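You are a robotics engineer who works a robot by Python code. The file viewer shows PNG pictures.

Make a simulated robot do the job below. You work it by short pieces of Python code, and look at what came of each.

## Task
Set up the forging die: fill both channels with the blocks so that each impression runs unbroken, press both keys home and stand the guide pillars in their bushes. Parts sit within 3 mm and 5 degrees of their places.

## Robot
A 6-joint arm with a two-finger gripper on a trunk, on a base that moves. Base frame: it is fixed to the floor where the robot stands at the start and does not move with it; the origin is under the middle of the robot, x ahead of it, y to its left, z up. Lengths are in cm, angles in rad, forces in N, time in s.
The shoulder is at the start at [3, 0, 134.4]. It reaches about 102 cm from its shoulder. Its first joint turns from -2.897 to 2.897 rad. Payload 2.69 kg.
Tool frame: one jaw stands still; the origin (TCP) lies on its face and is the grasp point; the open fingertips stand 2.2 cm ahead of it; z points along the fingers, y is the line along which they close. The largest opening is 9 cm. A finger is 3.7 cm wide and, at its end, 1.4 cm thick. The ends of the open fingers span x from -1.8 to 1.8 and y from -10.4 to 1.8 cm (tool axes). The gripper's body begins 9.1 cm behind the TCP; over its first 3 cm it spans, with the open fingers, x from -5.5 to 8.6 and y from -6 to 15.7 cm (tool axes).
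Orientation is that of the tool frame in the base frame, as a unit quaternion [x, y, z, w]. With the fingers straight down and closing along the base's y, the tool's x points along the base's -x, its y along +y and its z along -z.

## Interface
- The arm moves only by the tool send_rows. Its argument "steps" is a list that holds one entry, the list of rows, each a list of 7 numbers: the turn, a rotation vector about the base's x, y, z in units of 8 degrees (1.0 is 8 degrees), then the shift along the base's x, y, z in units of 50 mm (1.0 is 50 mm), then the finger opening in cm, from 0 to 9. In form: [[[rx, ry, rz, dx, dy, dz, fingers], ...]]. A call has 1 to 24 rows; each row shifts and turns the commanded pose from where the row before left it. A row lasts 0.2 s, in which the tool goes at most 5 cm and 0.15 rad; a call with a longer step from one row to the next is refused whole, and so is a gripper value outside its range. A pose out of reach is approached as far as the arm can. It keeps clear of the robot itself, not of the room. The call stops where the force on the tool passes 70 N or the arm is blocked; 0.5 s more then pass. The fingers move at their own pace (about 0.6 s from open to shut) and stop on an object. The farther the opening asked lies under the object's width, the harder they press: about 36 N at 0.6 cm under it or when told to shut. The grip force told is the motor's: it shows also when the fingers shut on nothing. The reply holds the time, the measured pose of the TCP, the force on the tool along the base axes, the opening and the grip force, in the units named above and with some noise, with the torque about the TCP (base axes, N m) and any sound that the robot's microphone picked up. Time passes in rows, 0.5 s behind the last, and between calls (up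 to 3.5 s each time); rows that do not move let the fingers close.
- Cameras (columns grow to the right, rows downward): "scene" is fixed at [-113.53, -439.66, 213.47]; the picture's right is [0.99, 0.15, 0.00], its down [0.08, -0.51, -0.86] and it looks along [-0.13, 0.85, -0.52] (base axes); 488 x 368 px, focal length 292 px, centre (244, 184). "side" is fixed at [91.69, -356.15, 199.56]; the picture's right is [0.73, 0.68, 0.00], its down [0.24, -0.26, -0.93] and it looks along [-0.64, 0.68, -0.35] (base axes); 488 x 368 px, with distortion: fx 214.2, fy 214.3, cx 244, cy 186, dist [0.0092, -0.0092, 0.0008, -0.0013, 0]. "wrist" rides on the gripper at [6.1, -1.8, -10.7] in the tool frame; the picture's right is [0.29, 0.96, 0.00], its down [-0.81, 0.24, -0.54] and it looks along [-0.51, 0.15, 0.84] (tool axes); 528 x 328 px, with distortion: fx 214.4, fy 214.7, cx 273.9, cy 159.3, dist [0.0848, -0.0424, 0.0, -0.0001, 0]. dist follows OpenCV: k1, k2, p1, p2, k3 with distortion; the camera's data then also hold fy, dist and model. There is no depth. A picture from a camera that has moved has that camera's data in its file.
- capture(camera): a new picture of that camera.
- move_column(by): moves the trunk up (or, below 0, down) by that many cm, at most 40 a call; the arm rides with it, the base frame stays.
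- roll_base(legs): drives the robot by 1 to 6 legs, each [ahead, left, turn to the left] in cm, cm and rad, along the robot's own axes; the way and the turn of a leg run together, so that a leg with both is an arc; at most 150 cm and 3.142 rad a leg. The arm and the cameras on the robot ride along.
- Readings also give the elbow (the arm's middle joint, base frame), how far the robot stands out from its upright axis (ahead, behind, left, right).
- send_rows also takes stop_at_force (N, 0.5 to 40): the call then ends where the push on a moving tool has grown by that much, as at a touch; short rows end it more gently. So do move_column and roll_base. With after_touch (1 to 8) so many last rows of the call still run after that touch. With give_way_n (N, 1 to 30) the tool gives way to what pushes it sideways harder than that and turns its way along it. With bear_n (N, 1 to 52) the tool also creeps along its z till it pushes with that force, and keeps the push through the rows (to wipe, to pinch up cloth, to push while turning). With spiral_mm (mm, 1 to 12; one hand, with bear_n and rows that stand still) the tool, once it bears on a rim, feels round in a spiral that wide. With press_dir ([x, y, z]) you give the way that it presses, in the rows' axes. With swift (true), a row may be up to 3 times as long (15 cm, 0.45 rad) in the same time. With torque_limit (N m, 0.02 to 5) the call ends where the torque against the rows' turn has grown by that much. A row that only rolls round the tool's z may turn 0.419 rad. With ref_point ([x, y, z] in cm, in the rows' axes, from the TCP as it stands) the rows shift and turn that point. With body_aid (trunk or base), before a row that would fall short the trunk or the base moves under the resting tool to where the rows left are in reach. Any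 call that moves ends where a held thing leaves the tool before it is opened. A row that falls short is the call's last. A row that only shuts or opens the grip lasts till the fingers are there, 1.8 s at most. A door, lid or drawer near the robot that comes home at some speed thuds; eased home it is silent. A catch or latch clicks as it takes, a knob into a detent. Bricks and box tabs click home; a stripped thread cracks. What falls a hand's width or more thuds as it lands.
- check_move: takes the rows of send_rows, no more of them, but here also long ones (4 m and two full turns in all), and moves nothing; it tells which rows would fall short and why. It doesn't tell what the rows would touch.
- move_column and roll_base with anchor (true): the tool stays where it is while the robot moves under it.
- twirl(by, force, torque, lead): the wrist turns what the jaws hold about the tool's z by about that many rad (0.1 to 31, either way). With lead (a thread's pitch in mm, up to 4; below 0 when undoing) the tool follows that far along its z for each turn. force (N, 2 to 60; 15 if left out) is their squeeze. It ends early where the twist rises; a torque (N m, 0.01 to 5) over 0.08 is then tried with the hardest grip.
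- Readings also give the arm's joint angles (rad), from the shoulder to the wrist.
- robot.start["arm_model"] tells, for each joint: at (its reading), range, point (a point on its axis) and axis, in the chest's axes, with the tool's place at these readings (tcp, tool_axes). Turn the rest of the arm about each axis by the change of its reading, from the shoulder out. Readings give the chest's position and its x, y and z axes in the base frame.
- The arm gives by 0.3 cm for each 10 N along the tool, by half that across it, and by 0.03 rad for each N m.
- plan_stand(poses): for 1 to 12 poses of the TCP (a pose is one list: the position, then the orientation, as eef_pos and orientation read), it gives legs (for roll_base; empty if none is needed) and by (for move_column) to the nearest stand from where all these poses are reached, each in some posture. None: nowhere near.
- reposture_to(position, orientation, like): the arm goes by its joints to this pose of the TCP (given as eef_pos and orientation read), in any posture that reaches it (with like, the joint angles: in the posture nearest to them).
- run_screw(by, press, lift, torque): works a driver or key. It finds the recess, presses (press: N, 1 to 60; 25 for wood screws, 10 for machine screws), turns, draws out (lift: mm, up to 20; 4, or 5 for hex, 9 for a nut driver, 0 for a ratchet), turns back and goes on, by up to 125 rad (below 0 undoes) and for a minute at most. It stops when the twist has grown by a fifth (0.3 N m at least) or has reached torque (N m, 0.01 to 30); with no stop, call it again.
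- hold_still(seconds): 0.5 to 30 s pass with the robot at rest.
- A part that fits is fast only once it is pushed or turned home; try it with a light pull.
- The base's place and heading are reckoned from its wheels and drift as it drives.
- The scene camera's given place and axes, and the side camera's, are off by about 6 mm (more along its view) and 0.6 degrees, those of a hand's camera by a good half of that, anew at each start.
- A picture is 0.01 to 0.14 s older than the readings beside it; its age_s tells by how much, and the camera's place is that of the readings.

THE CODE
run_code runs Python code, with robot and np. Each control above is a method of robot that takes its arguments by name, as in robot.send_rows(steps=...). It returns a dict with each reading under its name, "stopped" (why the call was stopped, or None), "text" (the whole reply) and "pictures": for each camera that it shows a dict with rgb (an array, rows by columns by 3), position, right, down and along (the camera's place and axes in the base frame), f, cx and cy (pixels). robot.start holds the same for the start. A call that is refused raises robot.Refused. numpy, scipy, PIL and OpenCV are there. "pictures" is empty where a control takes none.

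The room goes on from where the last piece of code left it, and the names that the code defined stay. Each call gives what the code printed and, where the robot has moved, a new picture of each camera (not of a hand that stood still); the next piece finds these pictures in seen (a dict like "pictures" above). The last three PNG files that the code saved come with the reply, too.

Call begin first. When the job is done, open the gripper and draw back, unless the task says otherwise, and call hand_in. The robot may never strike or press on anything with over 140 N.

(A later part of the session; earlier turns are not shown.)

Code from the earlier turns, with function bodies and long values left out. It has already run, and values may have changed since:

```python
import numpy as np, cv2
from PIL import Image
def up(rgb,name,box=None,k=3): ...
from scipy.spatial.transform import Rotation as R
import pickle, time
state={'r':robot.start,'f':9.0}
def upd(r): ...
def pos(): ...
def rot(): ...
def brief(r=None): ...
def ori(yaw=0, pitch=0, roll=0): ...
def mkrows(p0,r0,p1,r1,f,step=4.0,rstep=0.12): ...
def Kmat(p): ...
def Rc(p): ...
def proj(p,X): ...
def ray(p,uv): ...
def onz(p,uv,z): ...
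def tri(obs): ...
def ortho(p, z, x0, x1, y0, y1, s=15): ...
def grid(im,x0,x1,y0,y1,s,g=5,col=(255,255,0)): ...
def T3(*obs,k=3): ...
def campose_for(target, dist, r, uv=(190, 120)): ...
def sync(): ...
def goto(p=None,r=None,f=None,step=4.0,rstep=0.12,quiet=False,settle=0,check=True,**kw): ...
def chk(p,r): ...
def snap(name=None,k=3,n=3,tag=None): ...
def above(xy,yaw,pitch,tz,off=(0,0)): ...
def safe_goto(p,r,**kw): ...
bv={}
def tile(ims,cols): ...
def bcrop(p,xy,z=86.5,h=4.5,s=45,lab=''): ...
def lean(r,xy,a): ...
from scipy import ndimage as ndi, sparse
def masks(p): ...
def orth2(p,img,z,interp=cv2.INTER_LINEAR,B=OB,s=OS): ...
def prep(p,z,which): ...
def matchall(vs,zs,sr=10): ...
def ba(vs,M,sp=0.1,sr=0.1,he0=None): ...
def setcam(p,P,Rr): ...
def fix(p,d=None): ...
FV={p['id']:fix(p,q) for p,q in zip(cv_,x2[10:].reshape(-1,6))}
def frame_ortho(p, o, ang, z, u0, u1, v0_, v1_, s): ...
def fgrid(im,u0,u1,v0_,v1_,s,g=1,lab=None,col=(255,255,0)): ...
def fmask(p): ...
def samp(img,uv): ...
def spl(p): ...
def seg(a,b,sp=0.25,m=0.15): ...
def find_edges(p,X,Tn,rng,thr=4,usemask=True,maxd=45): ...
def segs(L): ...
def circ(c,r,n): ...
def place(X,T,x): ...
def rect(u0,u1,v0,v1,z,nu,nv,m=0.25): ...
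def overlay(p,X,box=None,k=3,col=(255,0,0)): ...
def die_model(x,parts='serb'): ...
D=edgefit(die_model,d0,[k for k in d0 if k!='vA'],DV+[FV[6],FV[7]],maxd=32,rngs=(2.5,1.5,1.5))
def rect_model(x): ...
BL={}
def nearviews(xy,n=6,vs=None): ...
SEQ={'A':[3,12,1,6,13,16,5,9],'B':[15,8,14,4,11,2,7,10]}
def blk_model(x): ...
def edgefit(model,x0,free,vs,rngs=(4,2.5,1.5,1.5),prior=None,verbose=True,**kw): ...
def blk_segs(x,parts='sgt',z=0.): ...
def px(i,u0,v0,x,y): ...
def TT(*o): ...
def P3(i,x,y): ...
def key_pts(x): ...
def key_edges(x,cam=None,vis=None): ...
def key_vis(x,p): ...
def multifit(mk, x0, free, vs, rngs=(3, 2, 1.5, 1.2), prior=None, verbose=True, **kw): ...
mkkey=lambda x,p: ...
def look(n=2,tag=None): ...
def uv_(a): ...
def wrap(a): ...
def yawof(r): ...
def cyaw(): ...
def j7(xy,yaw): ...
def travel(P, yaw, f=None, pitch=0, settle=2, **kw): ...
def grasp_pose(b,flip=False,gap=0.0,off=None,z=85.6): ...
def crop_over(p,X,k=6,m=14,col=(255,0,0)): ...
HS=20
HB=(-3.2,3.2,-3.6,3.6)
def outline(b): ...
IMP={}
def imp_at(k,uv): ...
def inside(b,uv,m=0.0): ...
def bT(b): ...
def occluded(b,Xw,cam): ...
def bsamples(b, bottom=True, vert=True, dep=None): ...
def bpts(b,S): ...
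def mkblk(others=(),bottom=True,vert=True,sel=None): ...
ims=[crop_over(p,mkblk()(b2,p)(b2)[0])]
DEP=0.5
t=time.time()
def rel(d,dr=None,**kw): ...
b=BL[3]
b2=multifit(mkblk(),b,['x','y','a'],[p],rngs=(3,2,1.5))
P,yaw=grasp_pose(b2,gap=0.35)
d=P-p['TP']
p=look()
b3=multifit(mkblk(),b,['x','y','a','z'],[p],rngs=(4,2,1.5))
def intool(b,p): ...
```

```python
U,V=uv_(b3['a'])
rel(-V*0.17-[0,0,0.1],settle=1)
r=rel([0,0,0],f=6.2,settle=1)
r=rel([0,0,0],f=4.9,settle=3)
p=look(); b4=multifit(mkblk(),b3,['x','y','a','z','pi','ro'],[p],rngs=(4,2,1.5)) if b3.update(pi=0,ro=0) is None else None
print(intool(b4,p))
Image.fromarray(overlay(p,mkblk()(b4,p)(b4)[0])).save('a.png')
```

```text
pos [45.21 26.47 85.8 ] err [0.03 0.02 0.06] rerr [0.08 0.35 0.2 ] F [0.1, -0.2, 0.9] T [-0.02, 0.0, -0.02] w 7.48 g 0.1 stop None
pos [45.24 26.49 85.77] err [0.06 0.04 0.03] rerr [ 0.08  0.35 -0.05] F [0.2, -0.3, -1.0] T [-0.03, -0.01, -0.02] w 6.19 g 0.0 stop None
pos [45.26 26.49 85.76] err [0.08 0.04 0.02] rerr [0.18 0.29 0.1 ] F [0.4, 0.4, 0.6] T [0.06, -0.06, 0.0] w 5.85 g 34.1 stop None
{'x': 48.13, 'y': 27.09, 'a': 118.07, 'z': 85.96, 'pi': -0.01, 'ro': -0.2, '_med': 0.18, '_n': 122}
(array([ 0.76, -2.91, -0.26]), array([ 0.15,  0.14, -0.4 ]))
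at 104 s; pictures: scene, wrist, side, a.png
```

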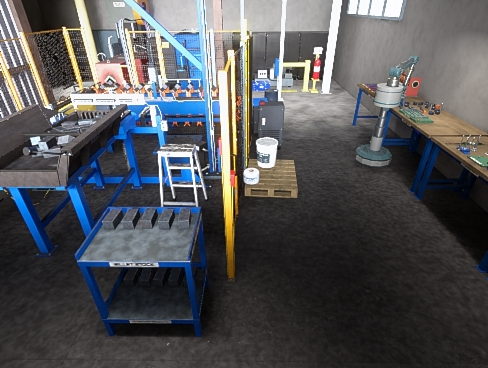

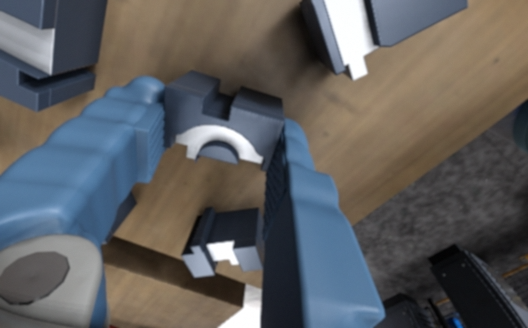

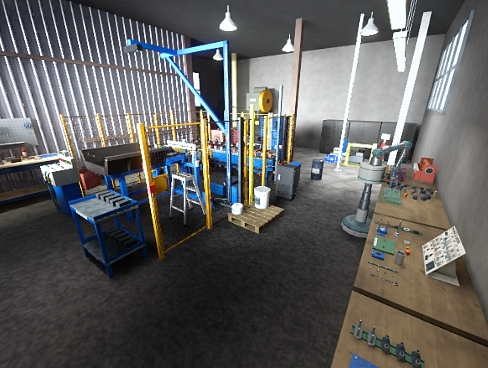

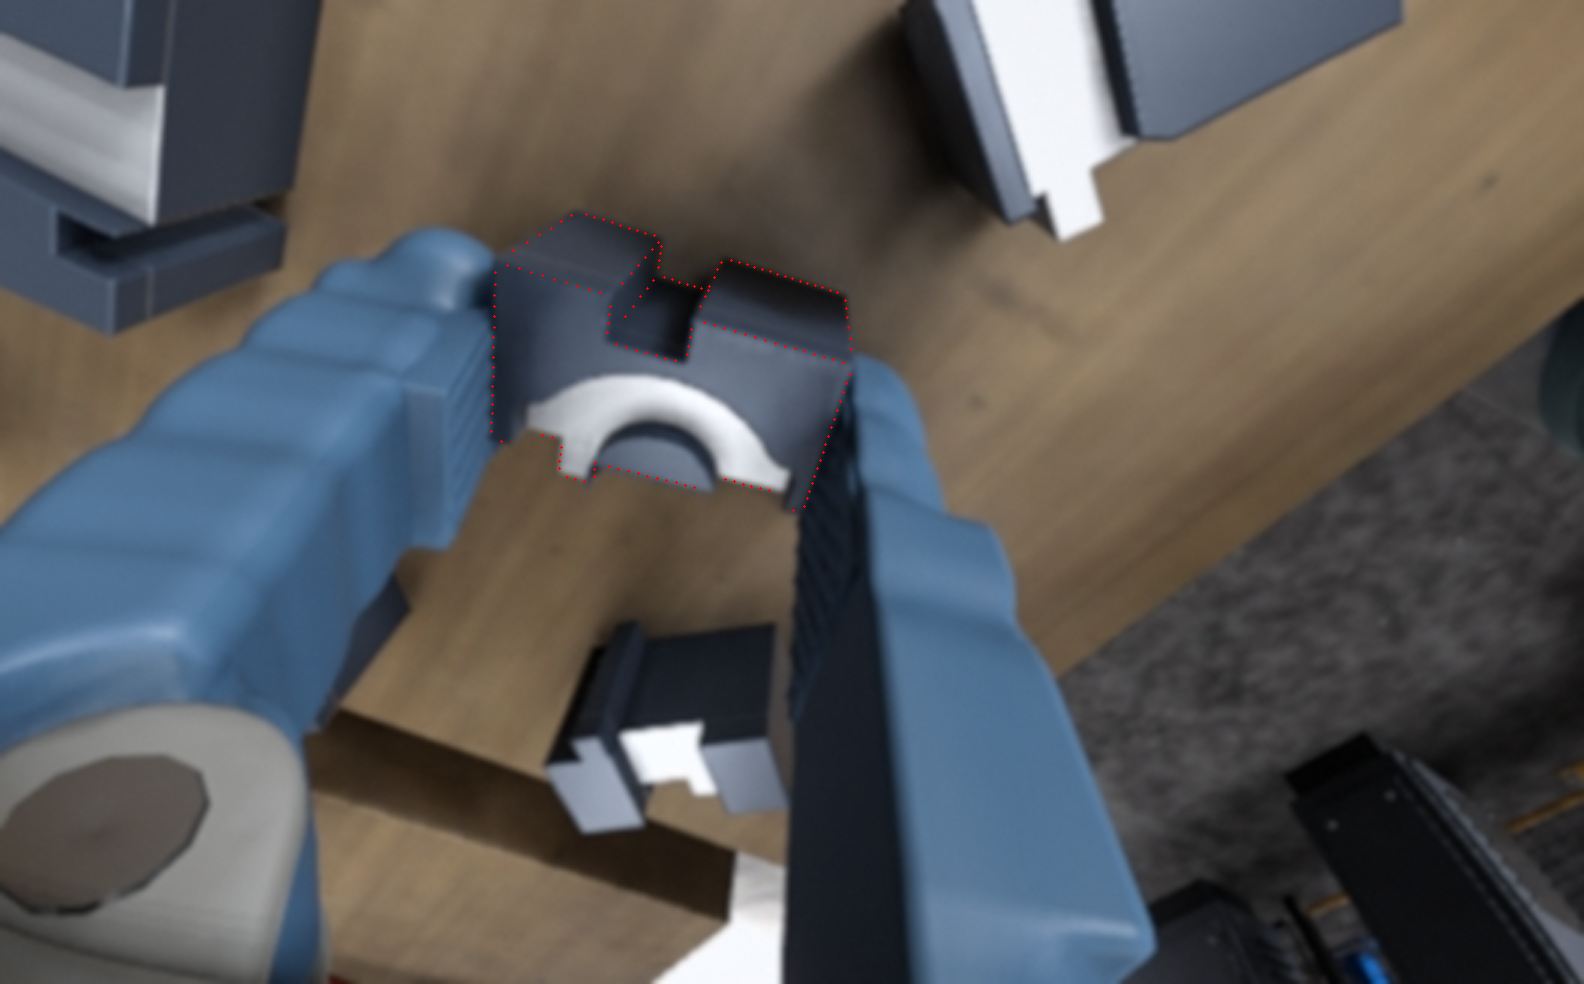

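```python
def held_from(b,p):
    r,t=bT(b); return dict(t=p['TR'].inv().apply(t-p['TP']),r=p['TR'].inv()*r)
def held_world(b,H,p):
    b=dict(b); t=p['TP']+p['TR'].apply(H['t']); e=(p['TR']*H['r']).as_euler('ZYX',degrees=True)
    b.update(x=t[0],y=t[1],z=t[2],a=e[0],pi=e[1],ro=e[2]); return b
def fit_held(b,H,p,rngs=(3,2,1.3),free=('x','y','z','a','pi','ro'),verbose=False):
    b=multifit(mkblk(),held_world(b,H,p),list(free),[p],rngs=rngs,verbose=verbose,prior=dict(pi=3,ro=3,a=3))
    t,e=intool(b,p); print('held',t,e,'med %.2f n %d'%(b['_med'],b['_n']))
    return b,held_from(b,p)
H=held_from(b4,p)
rel([0,0,2],step=0.7,settle=3)
rel([0,0,7],step=2,settle=4)
p=look(); b5,H=fit_held(b4,H,p)
Image.fromarray(overlay(p,mkblk()(b5,p)(b5)[0])).save('a.png')
```

```text
pos [45.15 26.43 87.61] err [-0.03 -0.02 -0.13] rerr [0.08 0.35 0.1 ] F [-0.4, -0.1, -4.7] T [-0.04, 0.15, 0.04] w 5.85 g 34.3 stop None
pos [45.26 26.47 94.57] err [ 0.08  0.02 -0.17] rerr [0.08 0.35 0.1 ] F [-0.9, 0.9, -5.0] T [-0.02, 0.12, -0.03] w 5.85 g 34.2 stop None
held [ 0.79 -2.9  -0.36] [-0.05  0.03 -0.83] med 0.14 n 119
at 107 s; pictures: scene, wrist, side, a.png
```

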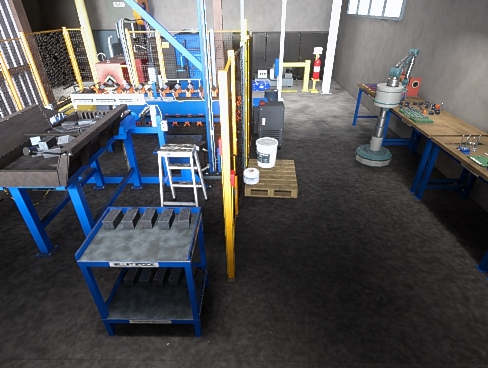

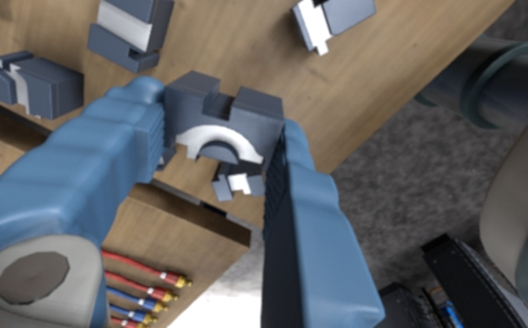

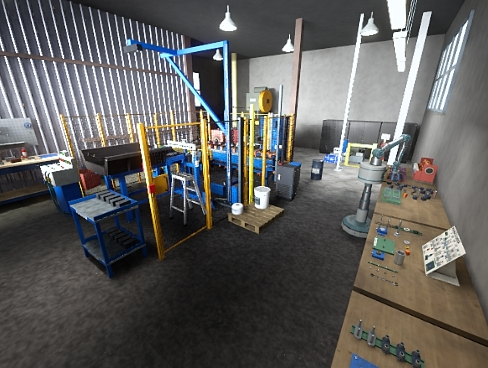

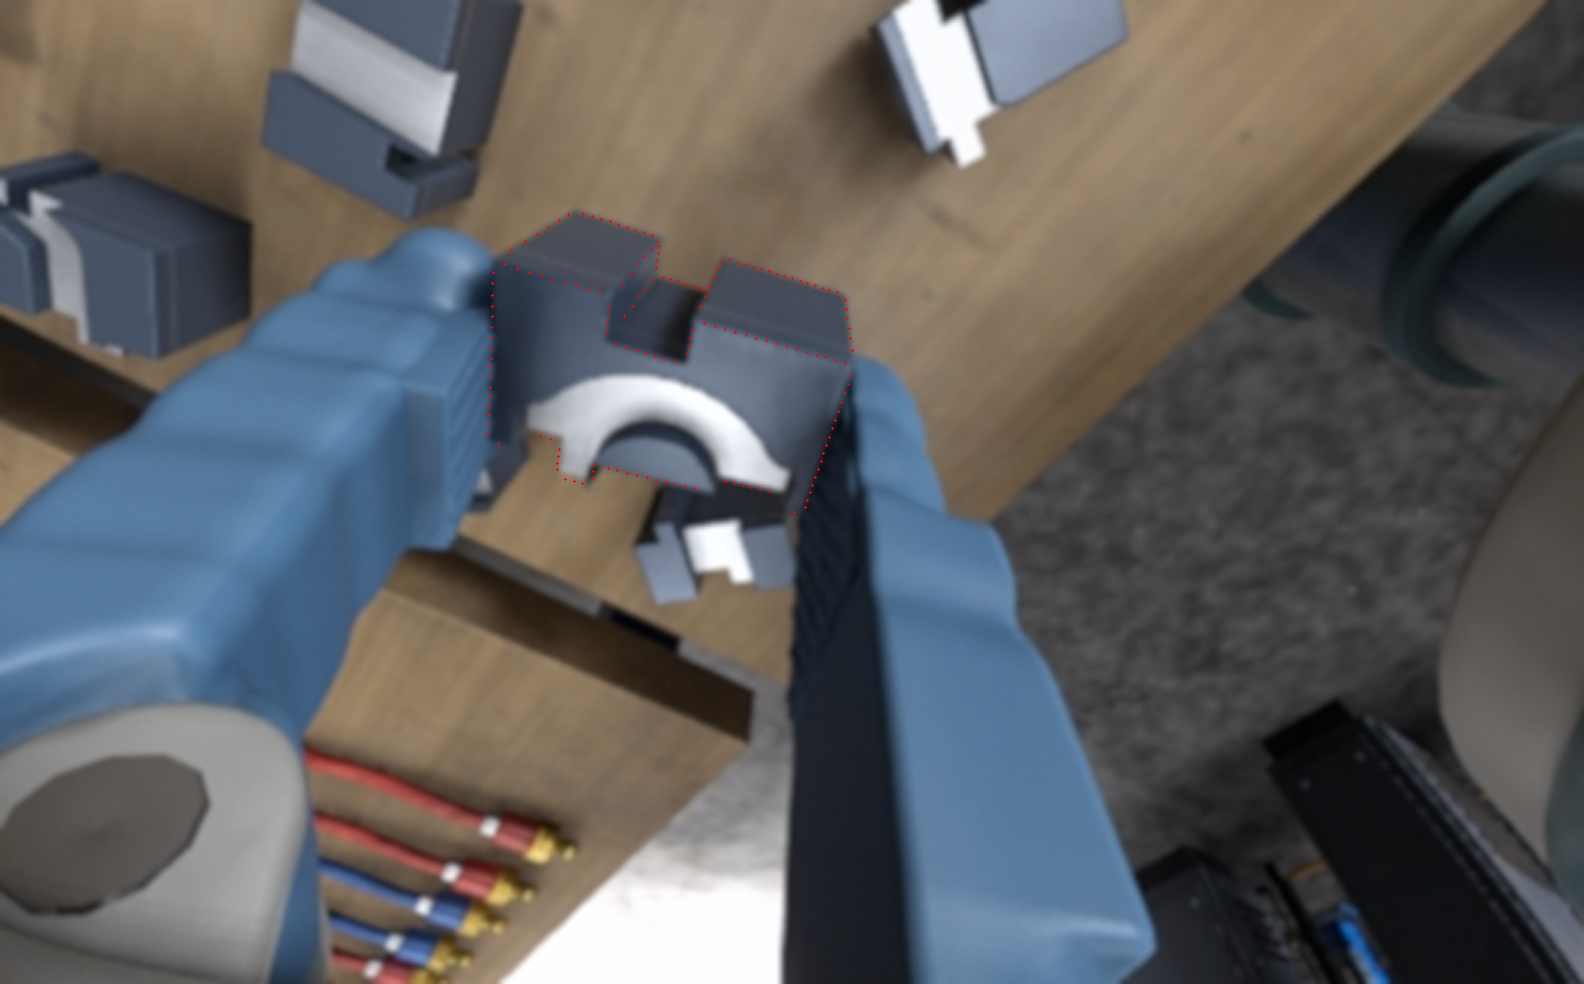

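```python
def dpt(u,v,z,Dd=None):
    Dd=Dd or D; U,V=uv_(Dd['a']); return np.array([Dd['x'],Dd['y'],z])+U*u+V*v
def indie(b,Dd):
    U,V=uv_(Dd['a']); d=np.array([b['x']-Dd['x'],b['y']-Dd['y'],0]); return np.array([d@U,d@V,b['z']-Dd.get('dz',0),wrap(b['a']-Dd['a'])])
def fromdie(b,q,Dd):
    b=dict(b); t=dpt(q[0],q[1],q[2]+Dd.get('dz',0),Dd); b.update(x=t[0],y=t[1],z=t[2],a=Dd['a']+q[3],pi=0,ro=0); return b
PL={}   # placed blocks: k -> (u,v,z,angle) in die frame
def die_X(x):
    X,T=die_model(x); X=X+[0,0,x.get('dz',0)]; return X,T
def box_occ(Dd,X,cam):
    U,V=uv_(Dd['a']); o=np.array([Dd['x'],Dd['y'],Dd.get('dz',0)]); Mx=np.array([U,V,[0,0,1]])
    Xl=(X-o)@Mx.T; d=(cam-o)@Mx.T-Xl; d/=np.linalg.norm(d,axis=1,keepdims=True); Q=Xl[:,None]+d[:,None]*np.arange(0.15,9,0.1)[None,:,None]
    r=np.zeros(len(X),bool)
    for c in 'AB':
        vv=abs(Q[...,1]-Dd['v'+c])
        r|=((vv<Dd['h'+c])&(((Q[...,0]<0)&(Q[...,0]>-2.42)&(Q[...,2]<Dd['zs']-.05))|((Q[...,0]>29.5)&(Q[...,0]<31.9)&(Q[...,2]<Dd['ze']-.05)))).any(1)
        r|=((vv<Dd['o'+c])&(vv>Dd['i'+c])&(Q[...,0]>0)&(Q[...,0]<29.5)&(Q[...,2]<Dd['zr']-.05)).any(1)
        r|=((abs(Q[...,1]-Dd['v'+c]-Dd['t'+c])<Dd['tw'+c]/2)&(Q[...,0]>-.1)&(Q[...,0]<0.8)&(Q[...,2]<Dd['zs']-.05)).any(1)
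    return r
def near_img(b,X,p,m=2.5):
    # samples hidden by, or within m px of, block b
    o=outline(b); r,t=bT(b); P=np.r_[np.c_[o,np.zeros(len(o))],np.c_[o,np.full(len(o),-4.)]]
    occ=occluded(b,X,p['position'])
    right,down=p['right'],p['down']; dist=np.linalg.norm(X-p['position'],axis=1)[:,None]/214*m
    for e in (right,-right,down,-down): occ|=occluded(b,X+e*dist,p['position'])
    return occ
def fit_die(p,others=(),free=('x','y','a','dz'),D0=None,verbose=False,maxd=30,rngs=(4,2,1.3)):
    D0=dict(D0 or D); D0.setdefault('dz',0)
    def mk(x,p):
        X,T=die_X(x); keep=~box_occ(x,X,p['position'])
        for o in list(others)+[fromdie(BL[k],q,x) for k,q in PL.items()]: keep&=~near_img(o,X,p)
        return lambda y: tuple(a[keep] for a in die_X(y))
    Dd=multifit(mk,D0,list(free),[p],rngs=rngs,verbose=verbose,maxd=maxd,prior=dict(dz=.15,a=.3)); Dd['_X']=mk(Dd,p)(Dd)[0]
    return Dd
def tool_for(q,H,Dd=None):
    Dd=Dd or D; r=R.from_euler('z',Dd['a']+q[3],degrees=True)*H['r'].inv(); return dpt(q[0],q[1],q[2]+Dd.get('dz',0),Dd)-r.apply(H['t']),r
b=BL[3]; H=held_from(b4,FV[sorted(FV)[-2]])
P,r=tool_for([b['l']/2+1.3,D['vA'],89+4.5,0],H)
travel([58,16,96],30)
travel(P+[0,0,2],D['a'])
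travel(P,D['a'])
p=look(); bh,H=fit_held(b,H,p); Dd=fit_die(p,[bh],verbose=True); print(indie(bh,Dd))
Image.fromarray(overlay(p,np.r_[Dd['_X'],mkblk()(bh,p)(bh)[0]])).save('a.png')
```

```text
held [ 0.7  -2.97 -0.08] [-0.75 -0.23 -1.32] med 0.15 n 120
{'x': 52.92, 'y': -3.63, 'a': -81.72, 'dz': -0.1, '_med': 0.21, '_n': 132}
[ 3.02  4.16 93.38 -0.54]
at 116 s; pictures: scene, wrist, side, a.png
```

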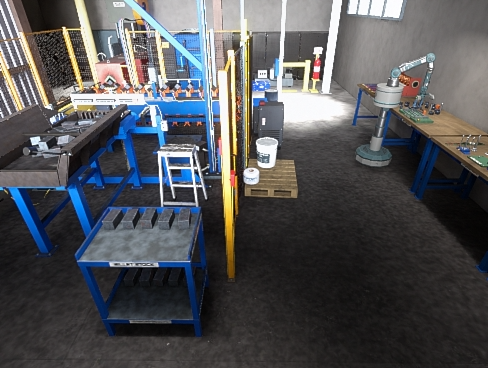

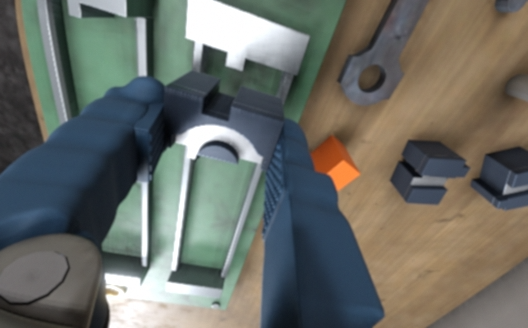

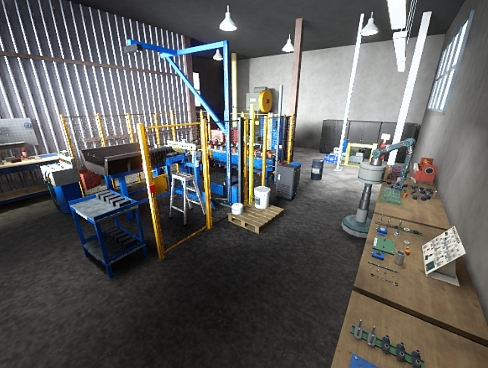

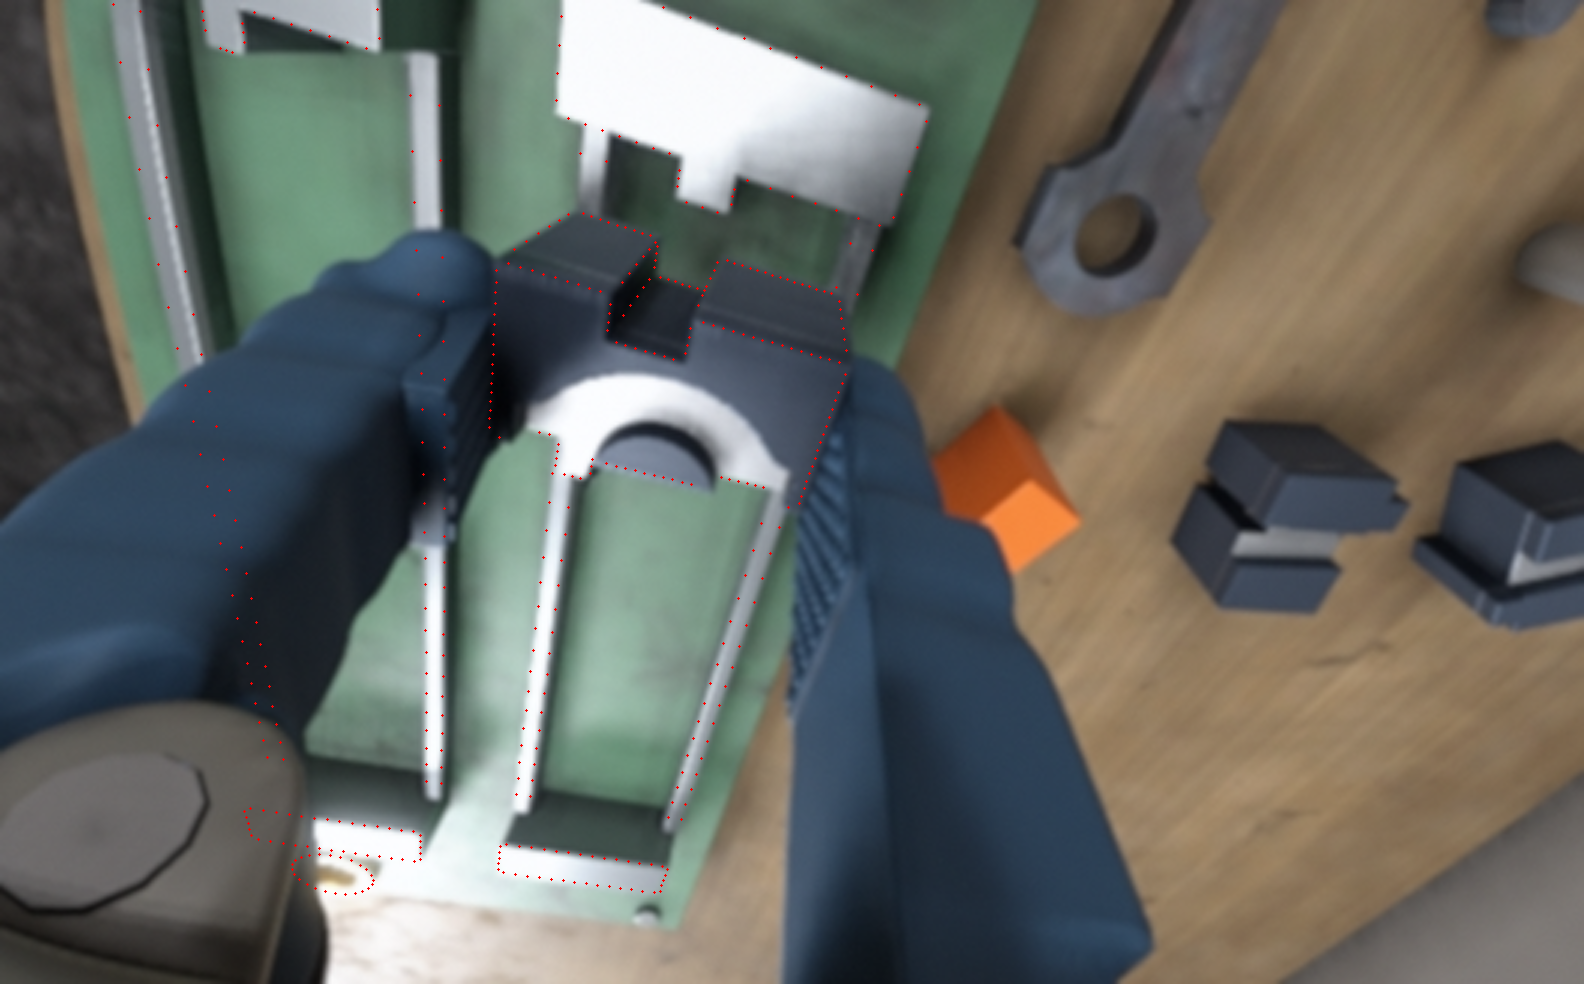

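```python
Ha=held_from(b4,FV[sorted(FV)[-3]]); Hb=held_from(b5,FV[sorted(FV)[-2]])
H=dict(t=(Ha['t']+Hb['t'])/2,r=R.concatenate([Ha['r'],Hb['r']]).mean()); print(H['t'])
bh=held_world(b,H,p); q=indie(bh,Dd); print(q,bh['pi'],bh['ro'])
U,V=uv_(D['a'])
rel(V*(D['vA']-q[1])+[0,0,-2.7],dr=R.from_euler('z',-q[3],degrees=True),step=1.5,settle=1)
p=look(); bh=held_world(b,H,p); Dd=fit_die(p,[bh],verbose=True); q=indie(bh,Dd); print(q)
rel(V*(D['vA']-q[1])+[0,0,89.25-q[2]],step=0.5,settle=2,stop_at_force=3)
p=look(); bh=held_world(b,H,p); Dd=fit_die(p,[bh],verbose=True); q=indie(bh,Dd); print(q,bh['pi'],bh['ro'])
Image.fromarray(overlay(p,np.r_[Dd['_X'],mkblk()(bh,p)(bh)[0]],(100,0,400,200),5)).save('a.png')
```

```text
[ 0.78 -2.9  -0.31]
[ 2.94  4.23 93.61  0.26] -0.09805609712368644 -0.48741858309476815
pos [60.16 -6.2  90.63] err [-0.06  0.05  0.06] rerr [-0.24 -0.1   0.4 ] F [0.1, -0.3, -4.8] T [-0.03, -0.15, -0.04] w 5.85 g 33.8 stop None
{'x': 53.0, 'y': -3.62, 'a': -81.71, 'dz': 0.08, '_med': 0.31, '_n': 148}
[ 2.88  3.9  90.88  0.26]
pos [60.43 -6.21 88.99] err [0.06 0.02 0.06] rerr [-0.15 -0.17  0.4 ] F [-0.5, 0.0, -6.3] T [-0.02, -0.22, 0.01] w 5.85 g 34.5 stop None
{'x': 52.93, 'y': -3.57, 'a': -81.73, 'dz': 0.07, '_med': 0.28, '_n': 134}
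[ 2.95  4.14 89.23  0.29] -0.06980941017634526 -0.5188121592912142
at 119 s; pictures: scene, wrist, side, a.png
```

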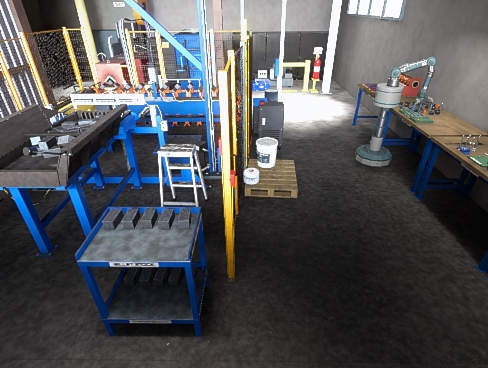

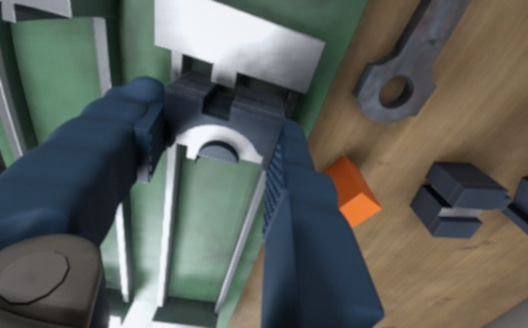

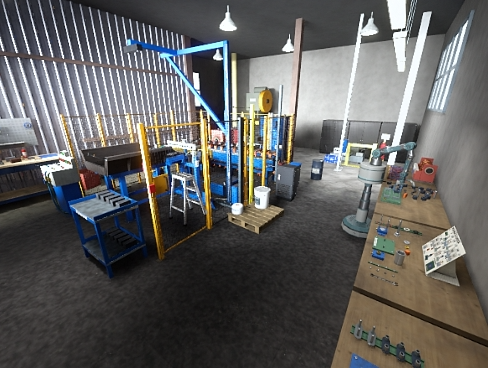

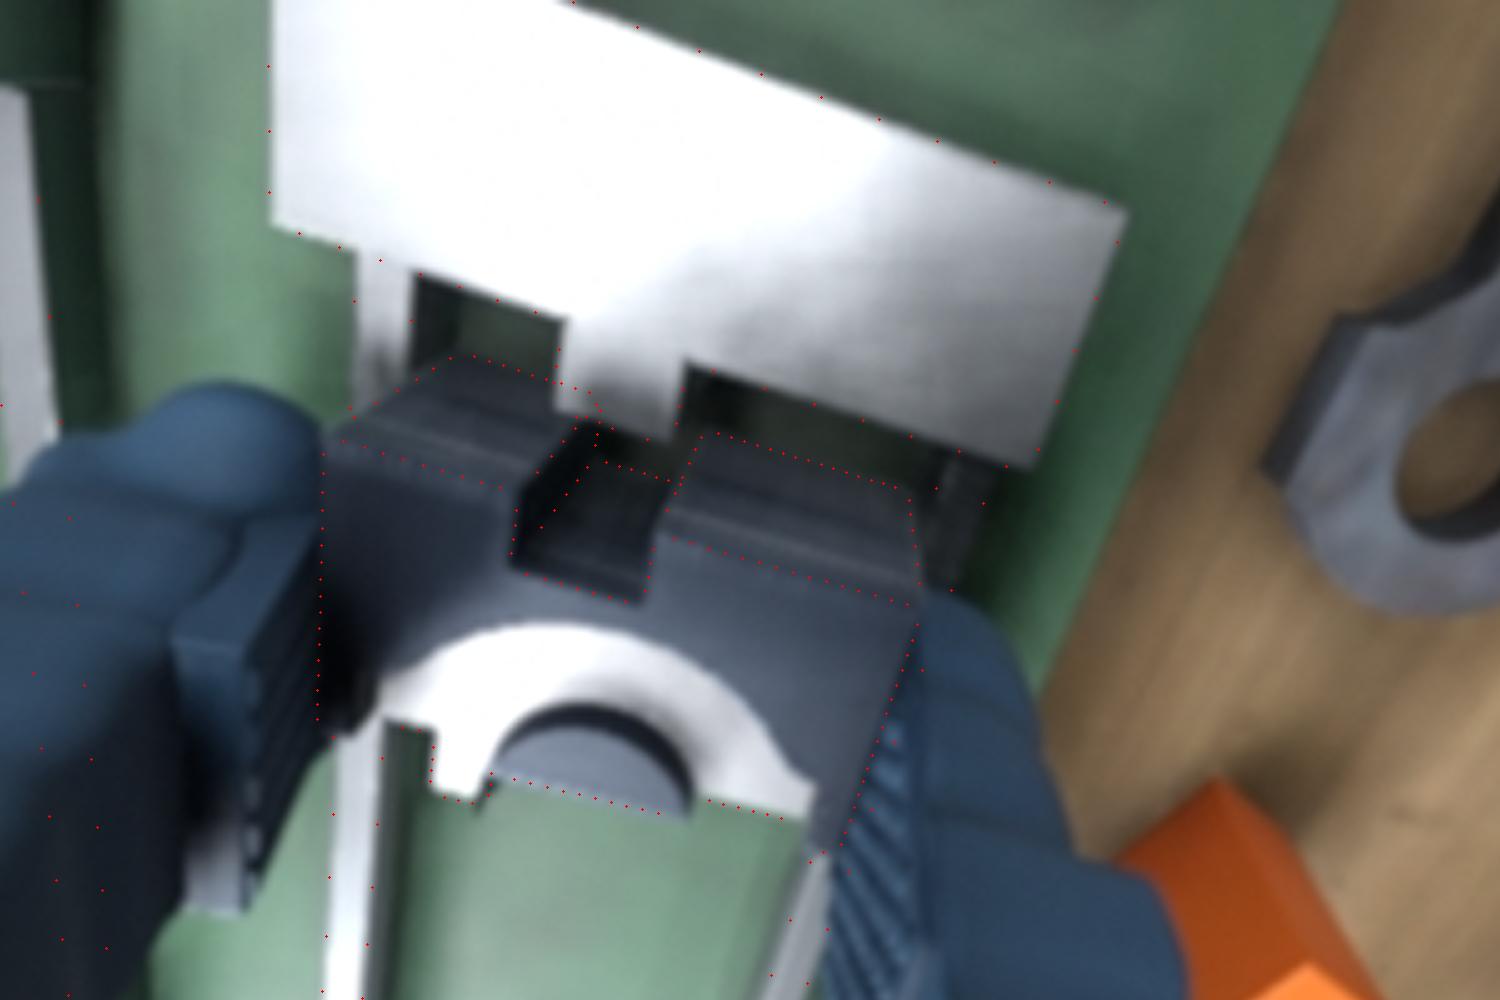

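```python
def meas(verbose=True):
    p=look(n=1); bh=held_world(b,H,p); Dd=fit_die(p,[bh],rngs=(3,1.5)); q=indie(bh,Dd)
    return p,bh,Dd,q
for du,dv_ in ((0,0),(0,-.05),(0,-.05),(0,-.05),(0,.05),(0,.05),(0,0),(-.1,0),(-.1,0),(0,-.02),(0,-.02),(0,-.02)):
    rel(U*du+V*dv_,settle=2,quiet=True); p,bh,Dd,q=meas()
    c=state['cp']-dpt(0,0,0); m=pos()-dpt(0,0,0)
    print((du,dv_),'vis',np.round(q,3),'cmd',np.round([c@U,c@V,c[2]],3),'read',np.array([m@U,m@V,m[2]]),state['r']['ft_force'])
```

```text
(0, 0) vis [ 2.96  4.15 89.21  0.27] cmd [ 3.67  6.94 88.93] read [ 3.67  7.01 88.99] [-0.5, -0.7, -5.0]
(0, -0.05) vis [ 2.96  4.06 89.12  0.3 ] cmd [ 3.67  6.89 88.93] read [ 3.73  6.87 88.81] [-0.5, -0.1, -5.3]
(0, -0.05) vis [ 2.96  4.07 89.14  0.28] cmd [ 3.67  6.84 88.93] read [ 3.73  6.88 88.82] [0.1, 0.4, -4.7]
(0, -0.05) vis [ 2.96  4.08 89.17  0.27] cmd [ 3.67  6.79 88.93] read [ 3.73  6.89 88.84] [-0.1, 0.2, -5.4]
(0, 0.05) vis [ 2.96  4.08 89.16  0.28] cmd [ 3.67  6.84 88.93] read [ 3.73  6.89 88.84] [-0.6, -0.3, -5.5]
(0, 0.05) vis [ 2.96  4.17 89.21  0.33] cmd [ 3.67  6.89 88.93] read [ 3.61  7.02 88.97] [-1.0, -0.5, -5.6]
(0, 0) vis [ 2.95  4.17 89.19  0.31] cmd [ 3.67  6.89 88.93] read [ 3.61  7.02 88.97] [-1.5, -0.3, -5.8]
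(-0.1, 0) vis [ 2.81  4.08 89.12 -0.15] cmd [ 3.56  6.89 88.93] read [ 3.55  6.96 88.86] [0.2, -0.6, -5.8]
(-0.1, 0) vis [ 2.69  4.11 89.19 -0.14] cmd [ 3.46  6.89 88.93] read [ 3.35  6.9  88.82] [0.3, 0.3, -5.6]
(0, -0.02) vis [ 2.71  4.11 89.19 -0.14] cmd [ 3.46  6.87 88.93] read [ 3.37  6.9  88.81] [-0.2, 0.4, -5.4]
(0, -0.02) vis [ 2.71  4.11 89.18 -0.14] cmd [ 3.46  6.85 88.93] read [ 3.37  6.9  88.81] [-0.3, 0.1, -5.3]
(0, -0.02) vis [ 2.71  4.05 89.2  -0.17] cmd [ 3.46  6.83 88.93] read [ 3.35  6.91 88.94] [1.0, 0.6, -4.5]
at 127 s; pictures: scene, wrist, side
```

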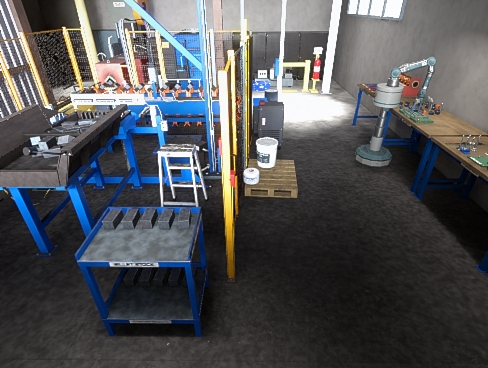

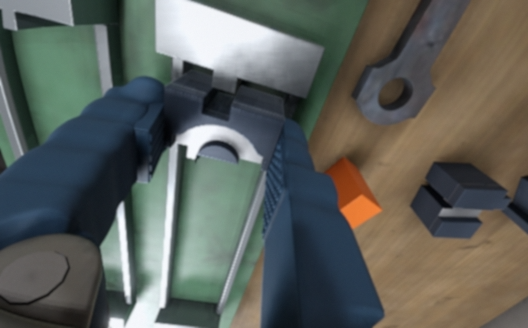

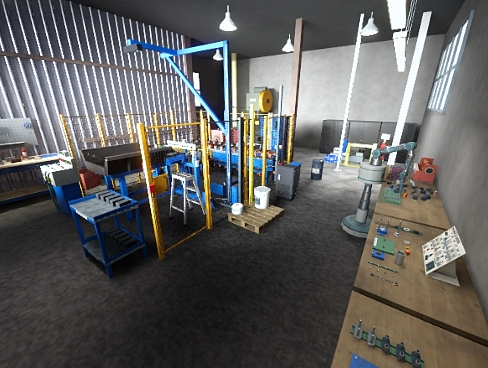

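```python
for du in (-0.3,-0.3,-0.3,-0.4):
    r=rel(U*du,step=0.15,settle=2,stop_at_force=6); p,bh,Dd,q=meas(); F=np.array(r['ft_force'])
    print('vis',q,'Fuvz',np.array([F@U,F@V,F[2]]))
    if r['stopped']: break
Image.fromarray(overlay(p,np.r_[Dd['_X'],mkblk()(bh,p)(bh)[0]],(100,0,400,200),5)).save('a.png')
```

```text
pos [60.2  -5.78 88.85] err [ 0.01 -0.03 -0.08] rerr [-0.29 -0.51  0.  ] F [2.1, 0.3, -5.3] T [-0.05, -0.25, 0.05] w 5.85 g 34.3 stop None
vis [ 2.45  4.03 89.16 -0.08] Fuvz [ 0.01  2.12 -5.3 ]
pos [60.23 -5.71 89.  ] err [ 0.08 -0.26  0.07] rerr [-0.14 -0.33  0.08] F [2.2, -2.5, -6.1] T [-0.03, -0.2, 0.07] w 5.85 g 34.2 stop stopped in row 4: the force on the tool changed by as much as was asked; the commanded pose now lies on the row's line, as far along as the tool got
vis [ 2.38  4.04 89.19 -0.03] Fuvz [ 2.79  1.81 -6.1 ]
at 130 s; pictures: scene, wrist, side, a.png
```

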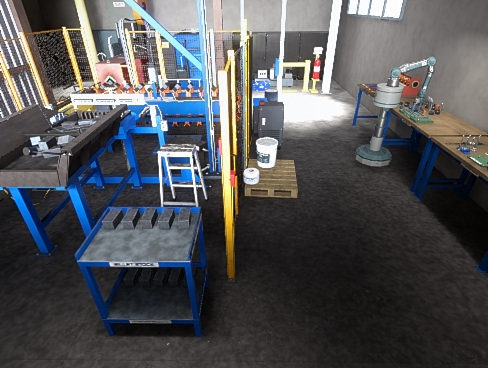

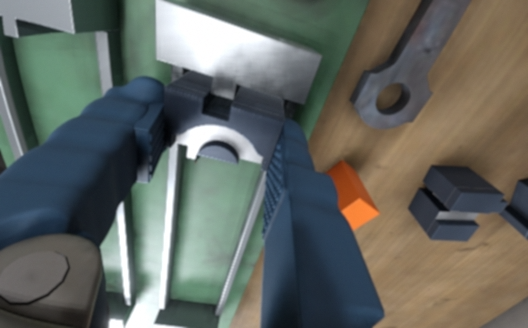

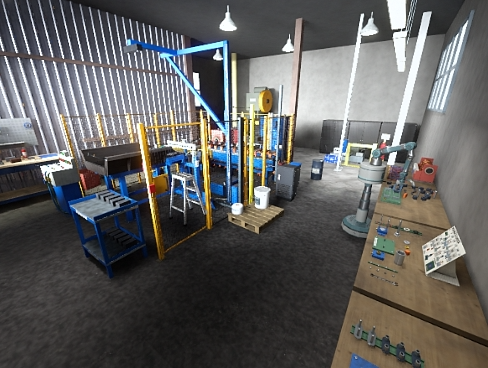

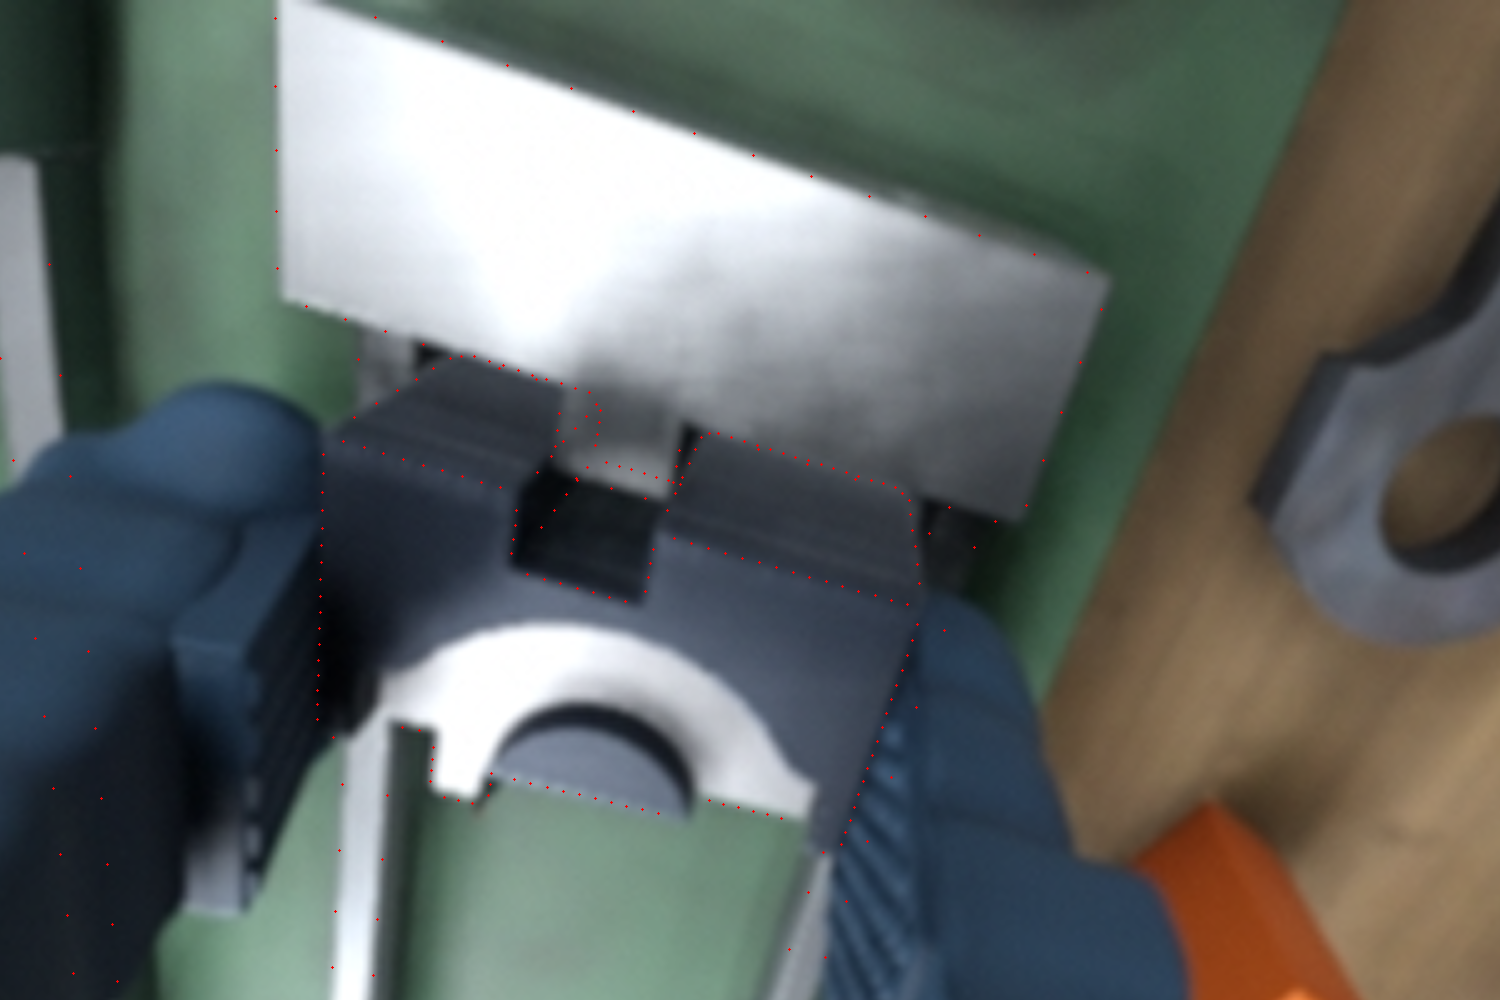

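```python
def Fd(r=None):
    F=np.array((r or state['r'])['ft_force']); U,V=uv_(D['a']); return np.array([F@U,F@V,F[2]])
def nudge(du=0,dv=0,dz=0,step=0.15,settle=3,dr=None,**kw):
    U,V=uv_(D['a']); d=U*du+V*dv+[0,0,dz]
    rows=mkrows(np.zeros(3),R.identity(),d,dr or R.identity(),state['f'],step,0.05)+[[0,0,0,0,0,0,state['f']]]*settle
    r=upd(robot.send_rows(steps=[rows],**kw))
    if r['stopped'] or 'give_way_n' in kw or 'bear_n' in kw: sync()
    else: state['cp']=state['cp']+d; state['cr']=(dr or R.identity())*state['cr']
    ex=[l for l in r['text'].split('\n') if any(w in l.lower() for w in ('sound','heard','click','thud','microph'))]
    if ex: print(ex)
    return r
def rep(tag=''):
    p,bh,Dd,q=meas(); print(tag,'vis',q,'F',Fd(),'T',state['r']['wrist_torque'],(state['r']['stopped'] or '')[:30]); return p,bh,Dd,q
nudge(0,.08); rep()
nudge(-.3,0,stop_at_force=8); p,bh,Dd,q=rep()
```

```text
vis [ 2.24  4.12 89.21 -0.13] F [-0.33 -1.57 -5.1 ] T [-0.01, -0.15, 0.0] 
 vis [ 1.93  4.12 89.16 -0.13] F [ 0.17 -0.93 -4.8 ] T [0.0, -0.15, 0.01]
at 132 s; pictures: scene, wrist, side
```

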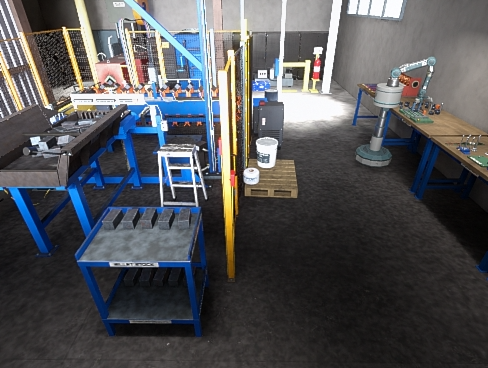

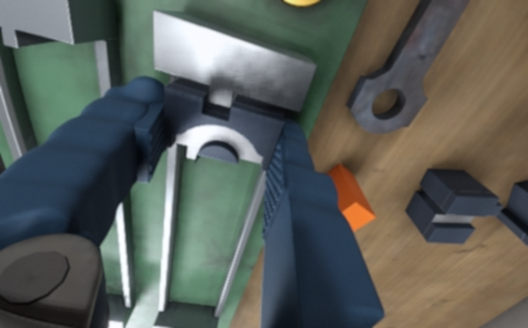

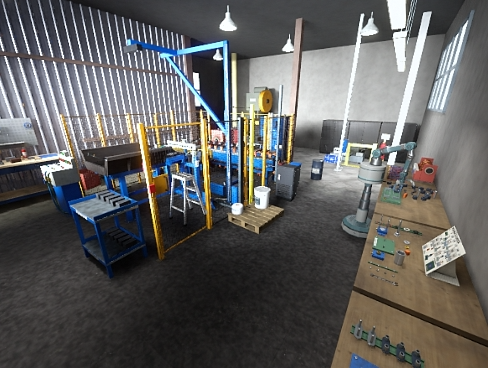

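```python
nudge(-.25,-.03,stop_at_force=6); rep()
nudge(0,0,-.35,step=.1,stop_at_force=6); rep()
nudge(-.3,0,step=.1,stop_at_force=8); p,bh,Dd,q=rep()
Image.fromarray(overlay(p,np.r_[Dd['_X'],mkblk()(bh,p)(bh)[0]],(100,0,400,200),5)).save('a.png')
```

```text
vis [ 1.79  4.12 89.19 -0.12] F [-0.01 -0.1  -5.8 ] T [0.01, -0.12, -0.01] 
 vis [ 1.66  4.12 88.98 -0.07] F [ 0.9  -0.03 -0.2 ] T [0.06, -0.05, 0.02] 
 vis [ 1.63  4.04 88.98 -0.16] F [-0.74 -0.19 -3.  ] T [0.07, -0.09, -0.06] stopped in row 3: the force on
at 136 s; pictures: scene, wrist, side, a.png
```

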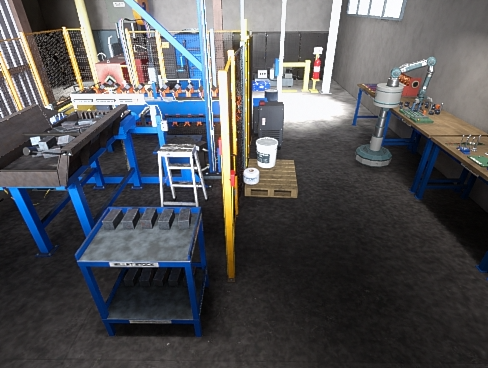

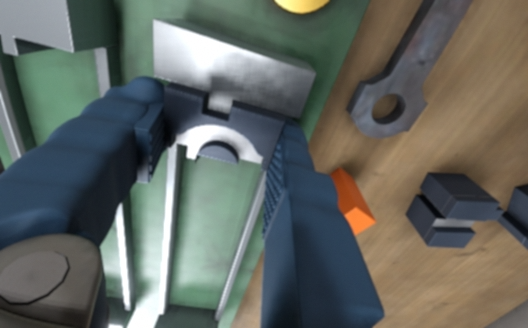

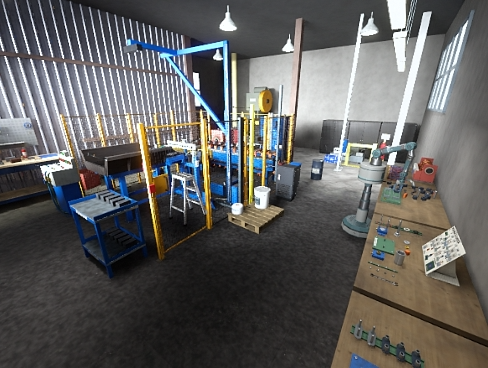

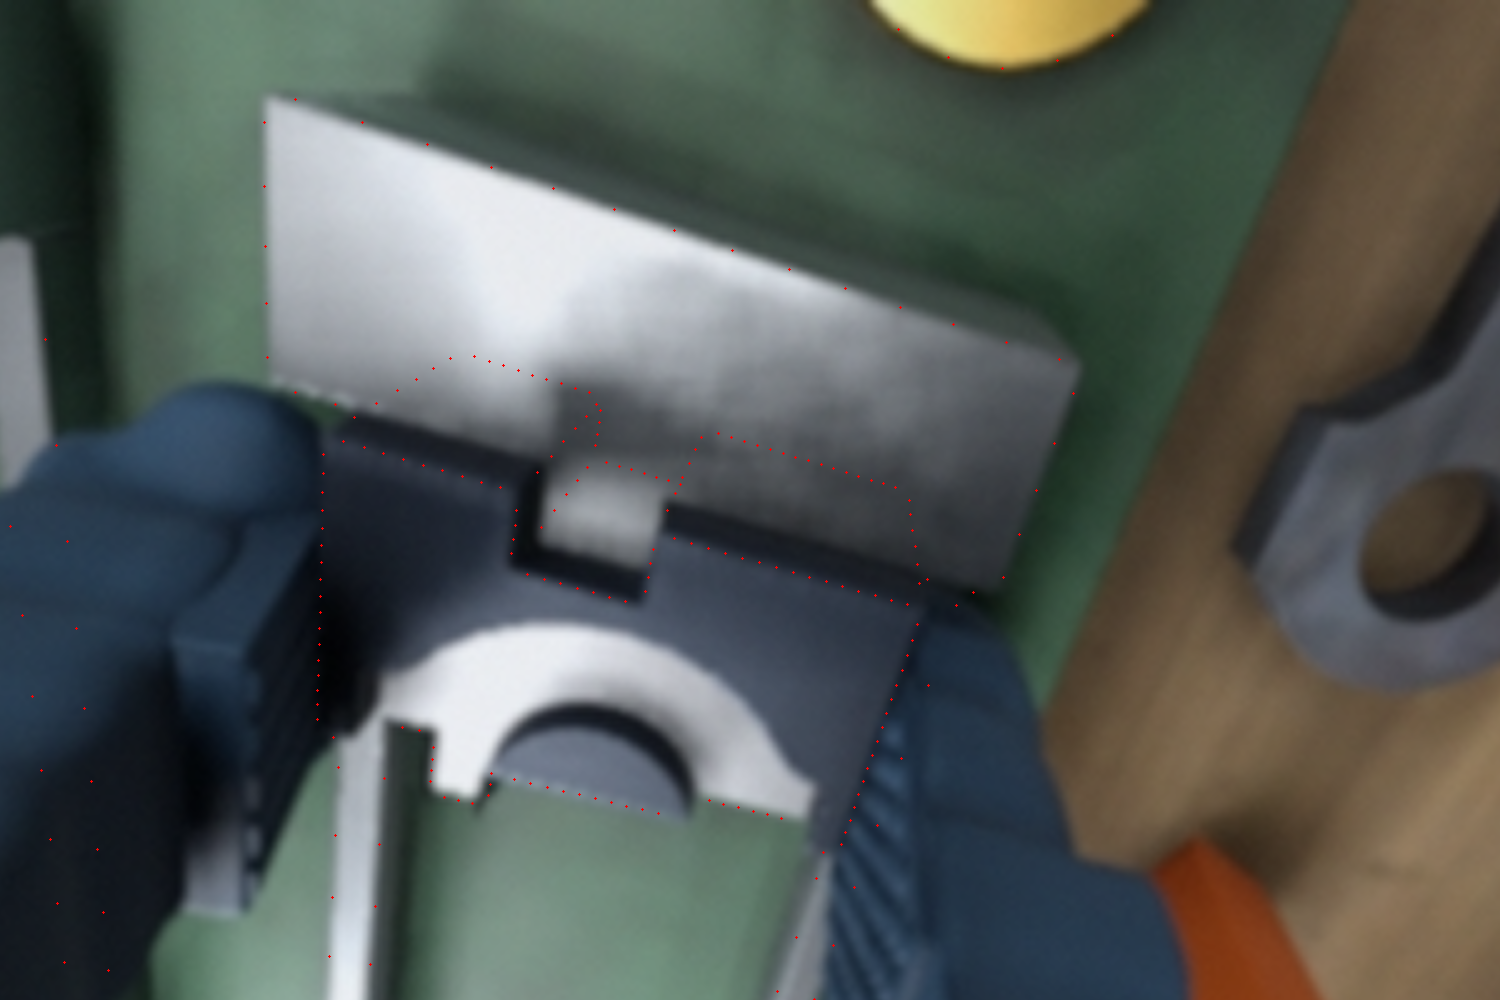

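```python
def release(w,s_=1):
    state['f']=w+1.0
    nudge(settle=2)
    nudge(0.05,0.3*s_,0,step=.3,settle=1)
    nudge(0,0,4,step=1.5,settle=2)
def fit_placed(k,q,p,Dd,others=()):
    oth=[fromdie(BL[j],PL[j],Dd) for j in PL if j!=k]+list(others)
    def sel(S,X): return ~box_occ(Dd,X,p['position'])
    b=multifit(mkblk(oth,bottom=False,vert=False,sel=sel),fromdie(BL[k],q,Dd),['x','y','a'],[p],rngs=(3,1.5,1.2),verbose=False,prior=dict(a=2))
    return b,indie(b,Dd)
release(5.85); PL[3]=np.array([1.62,4.07,88.95,0])
travel(dpt(7,D['vA']+2,97),D['a'],pitch=10,f=9)
p=look(); Dd=fit_die(p,verbose=True); bb,q=fit_placed(3,PL[3],p,Dd); print(q,bb['_med'])
Image.fromarray(overlay(p,np.r_[Dd['_X'],mkblk()(bb,p)(bb)[0]],(100,0,400,200),5)).save('a.png')
```

```text
Traceback (most recent call last):
  File "code38", line 13, in <module>
    travel(dpt(7,D['vA']+2,97),D['a'],pitch=10,f=9)
    ~~~~~~^^^^^^^^^^^^^^^^^^^^^^^^^^^^^^^^^^^^^^^^^
  File "code26", line 27, in travel
    raise RuntimeError(t)
RuntimeError: would fall short: row 1, 2 (row 1: the arm can't take that pose from this posture; short by 2.9 cm and 0.087 rad; another posture of the arm reaches the last pose; with body_aid the robot looks for a place from which the rows are in reach)
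at 138 s; pictures: scene, wrist, side
```

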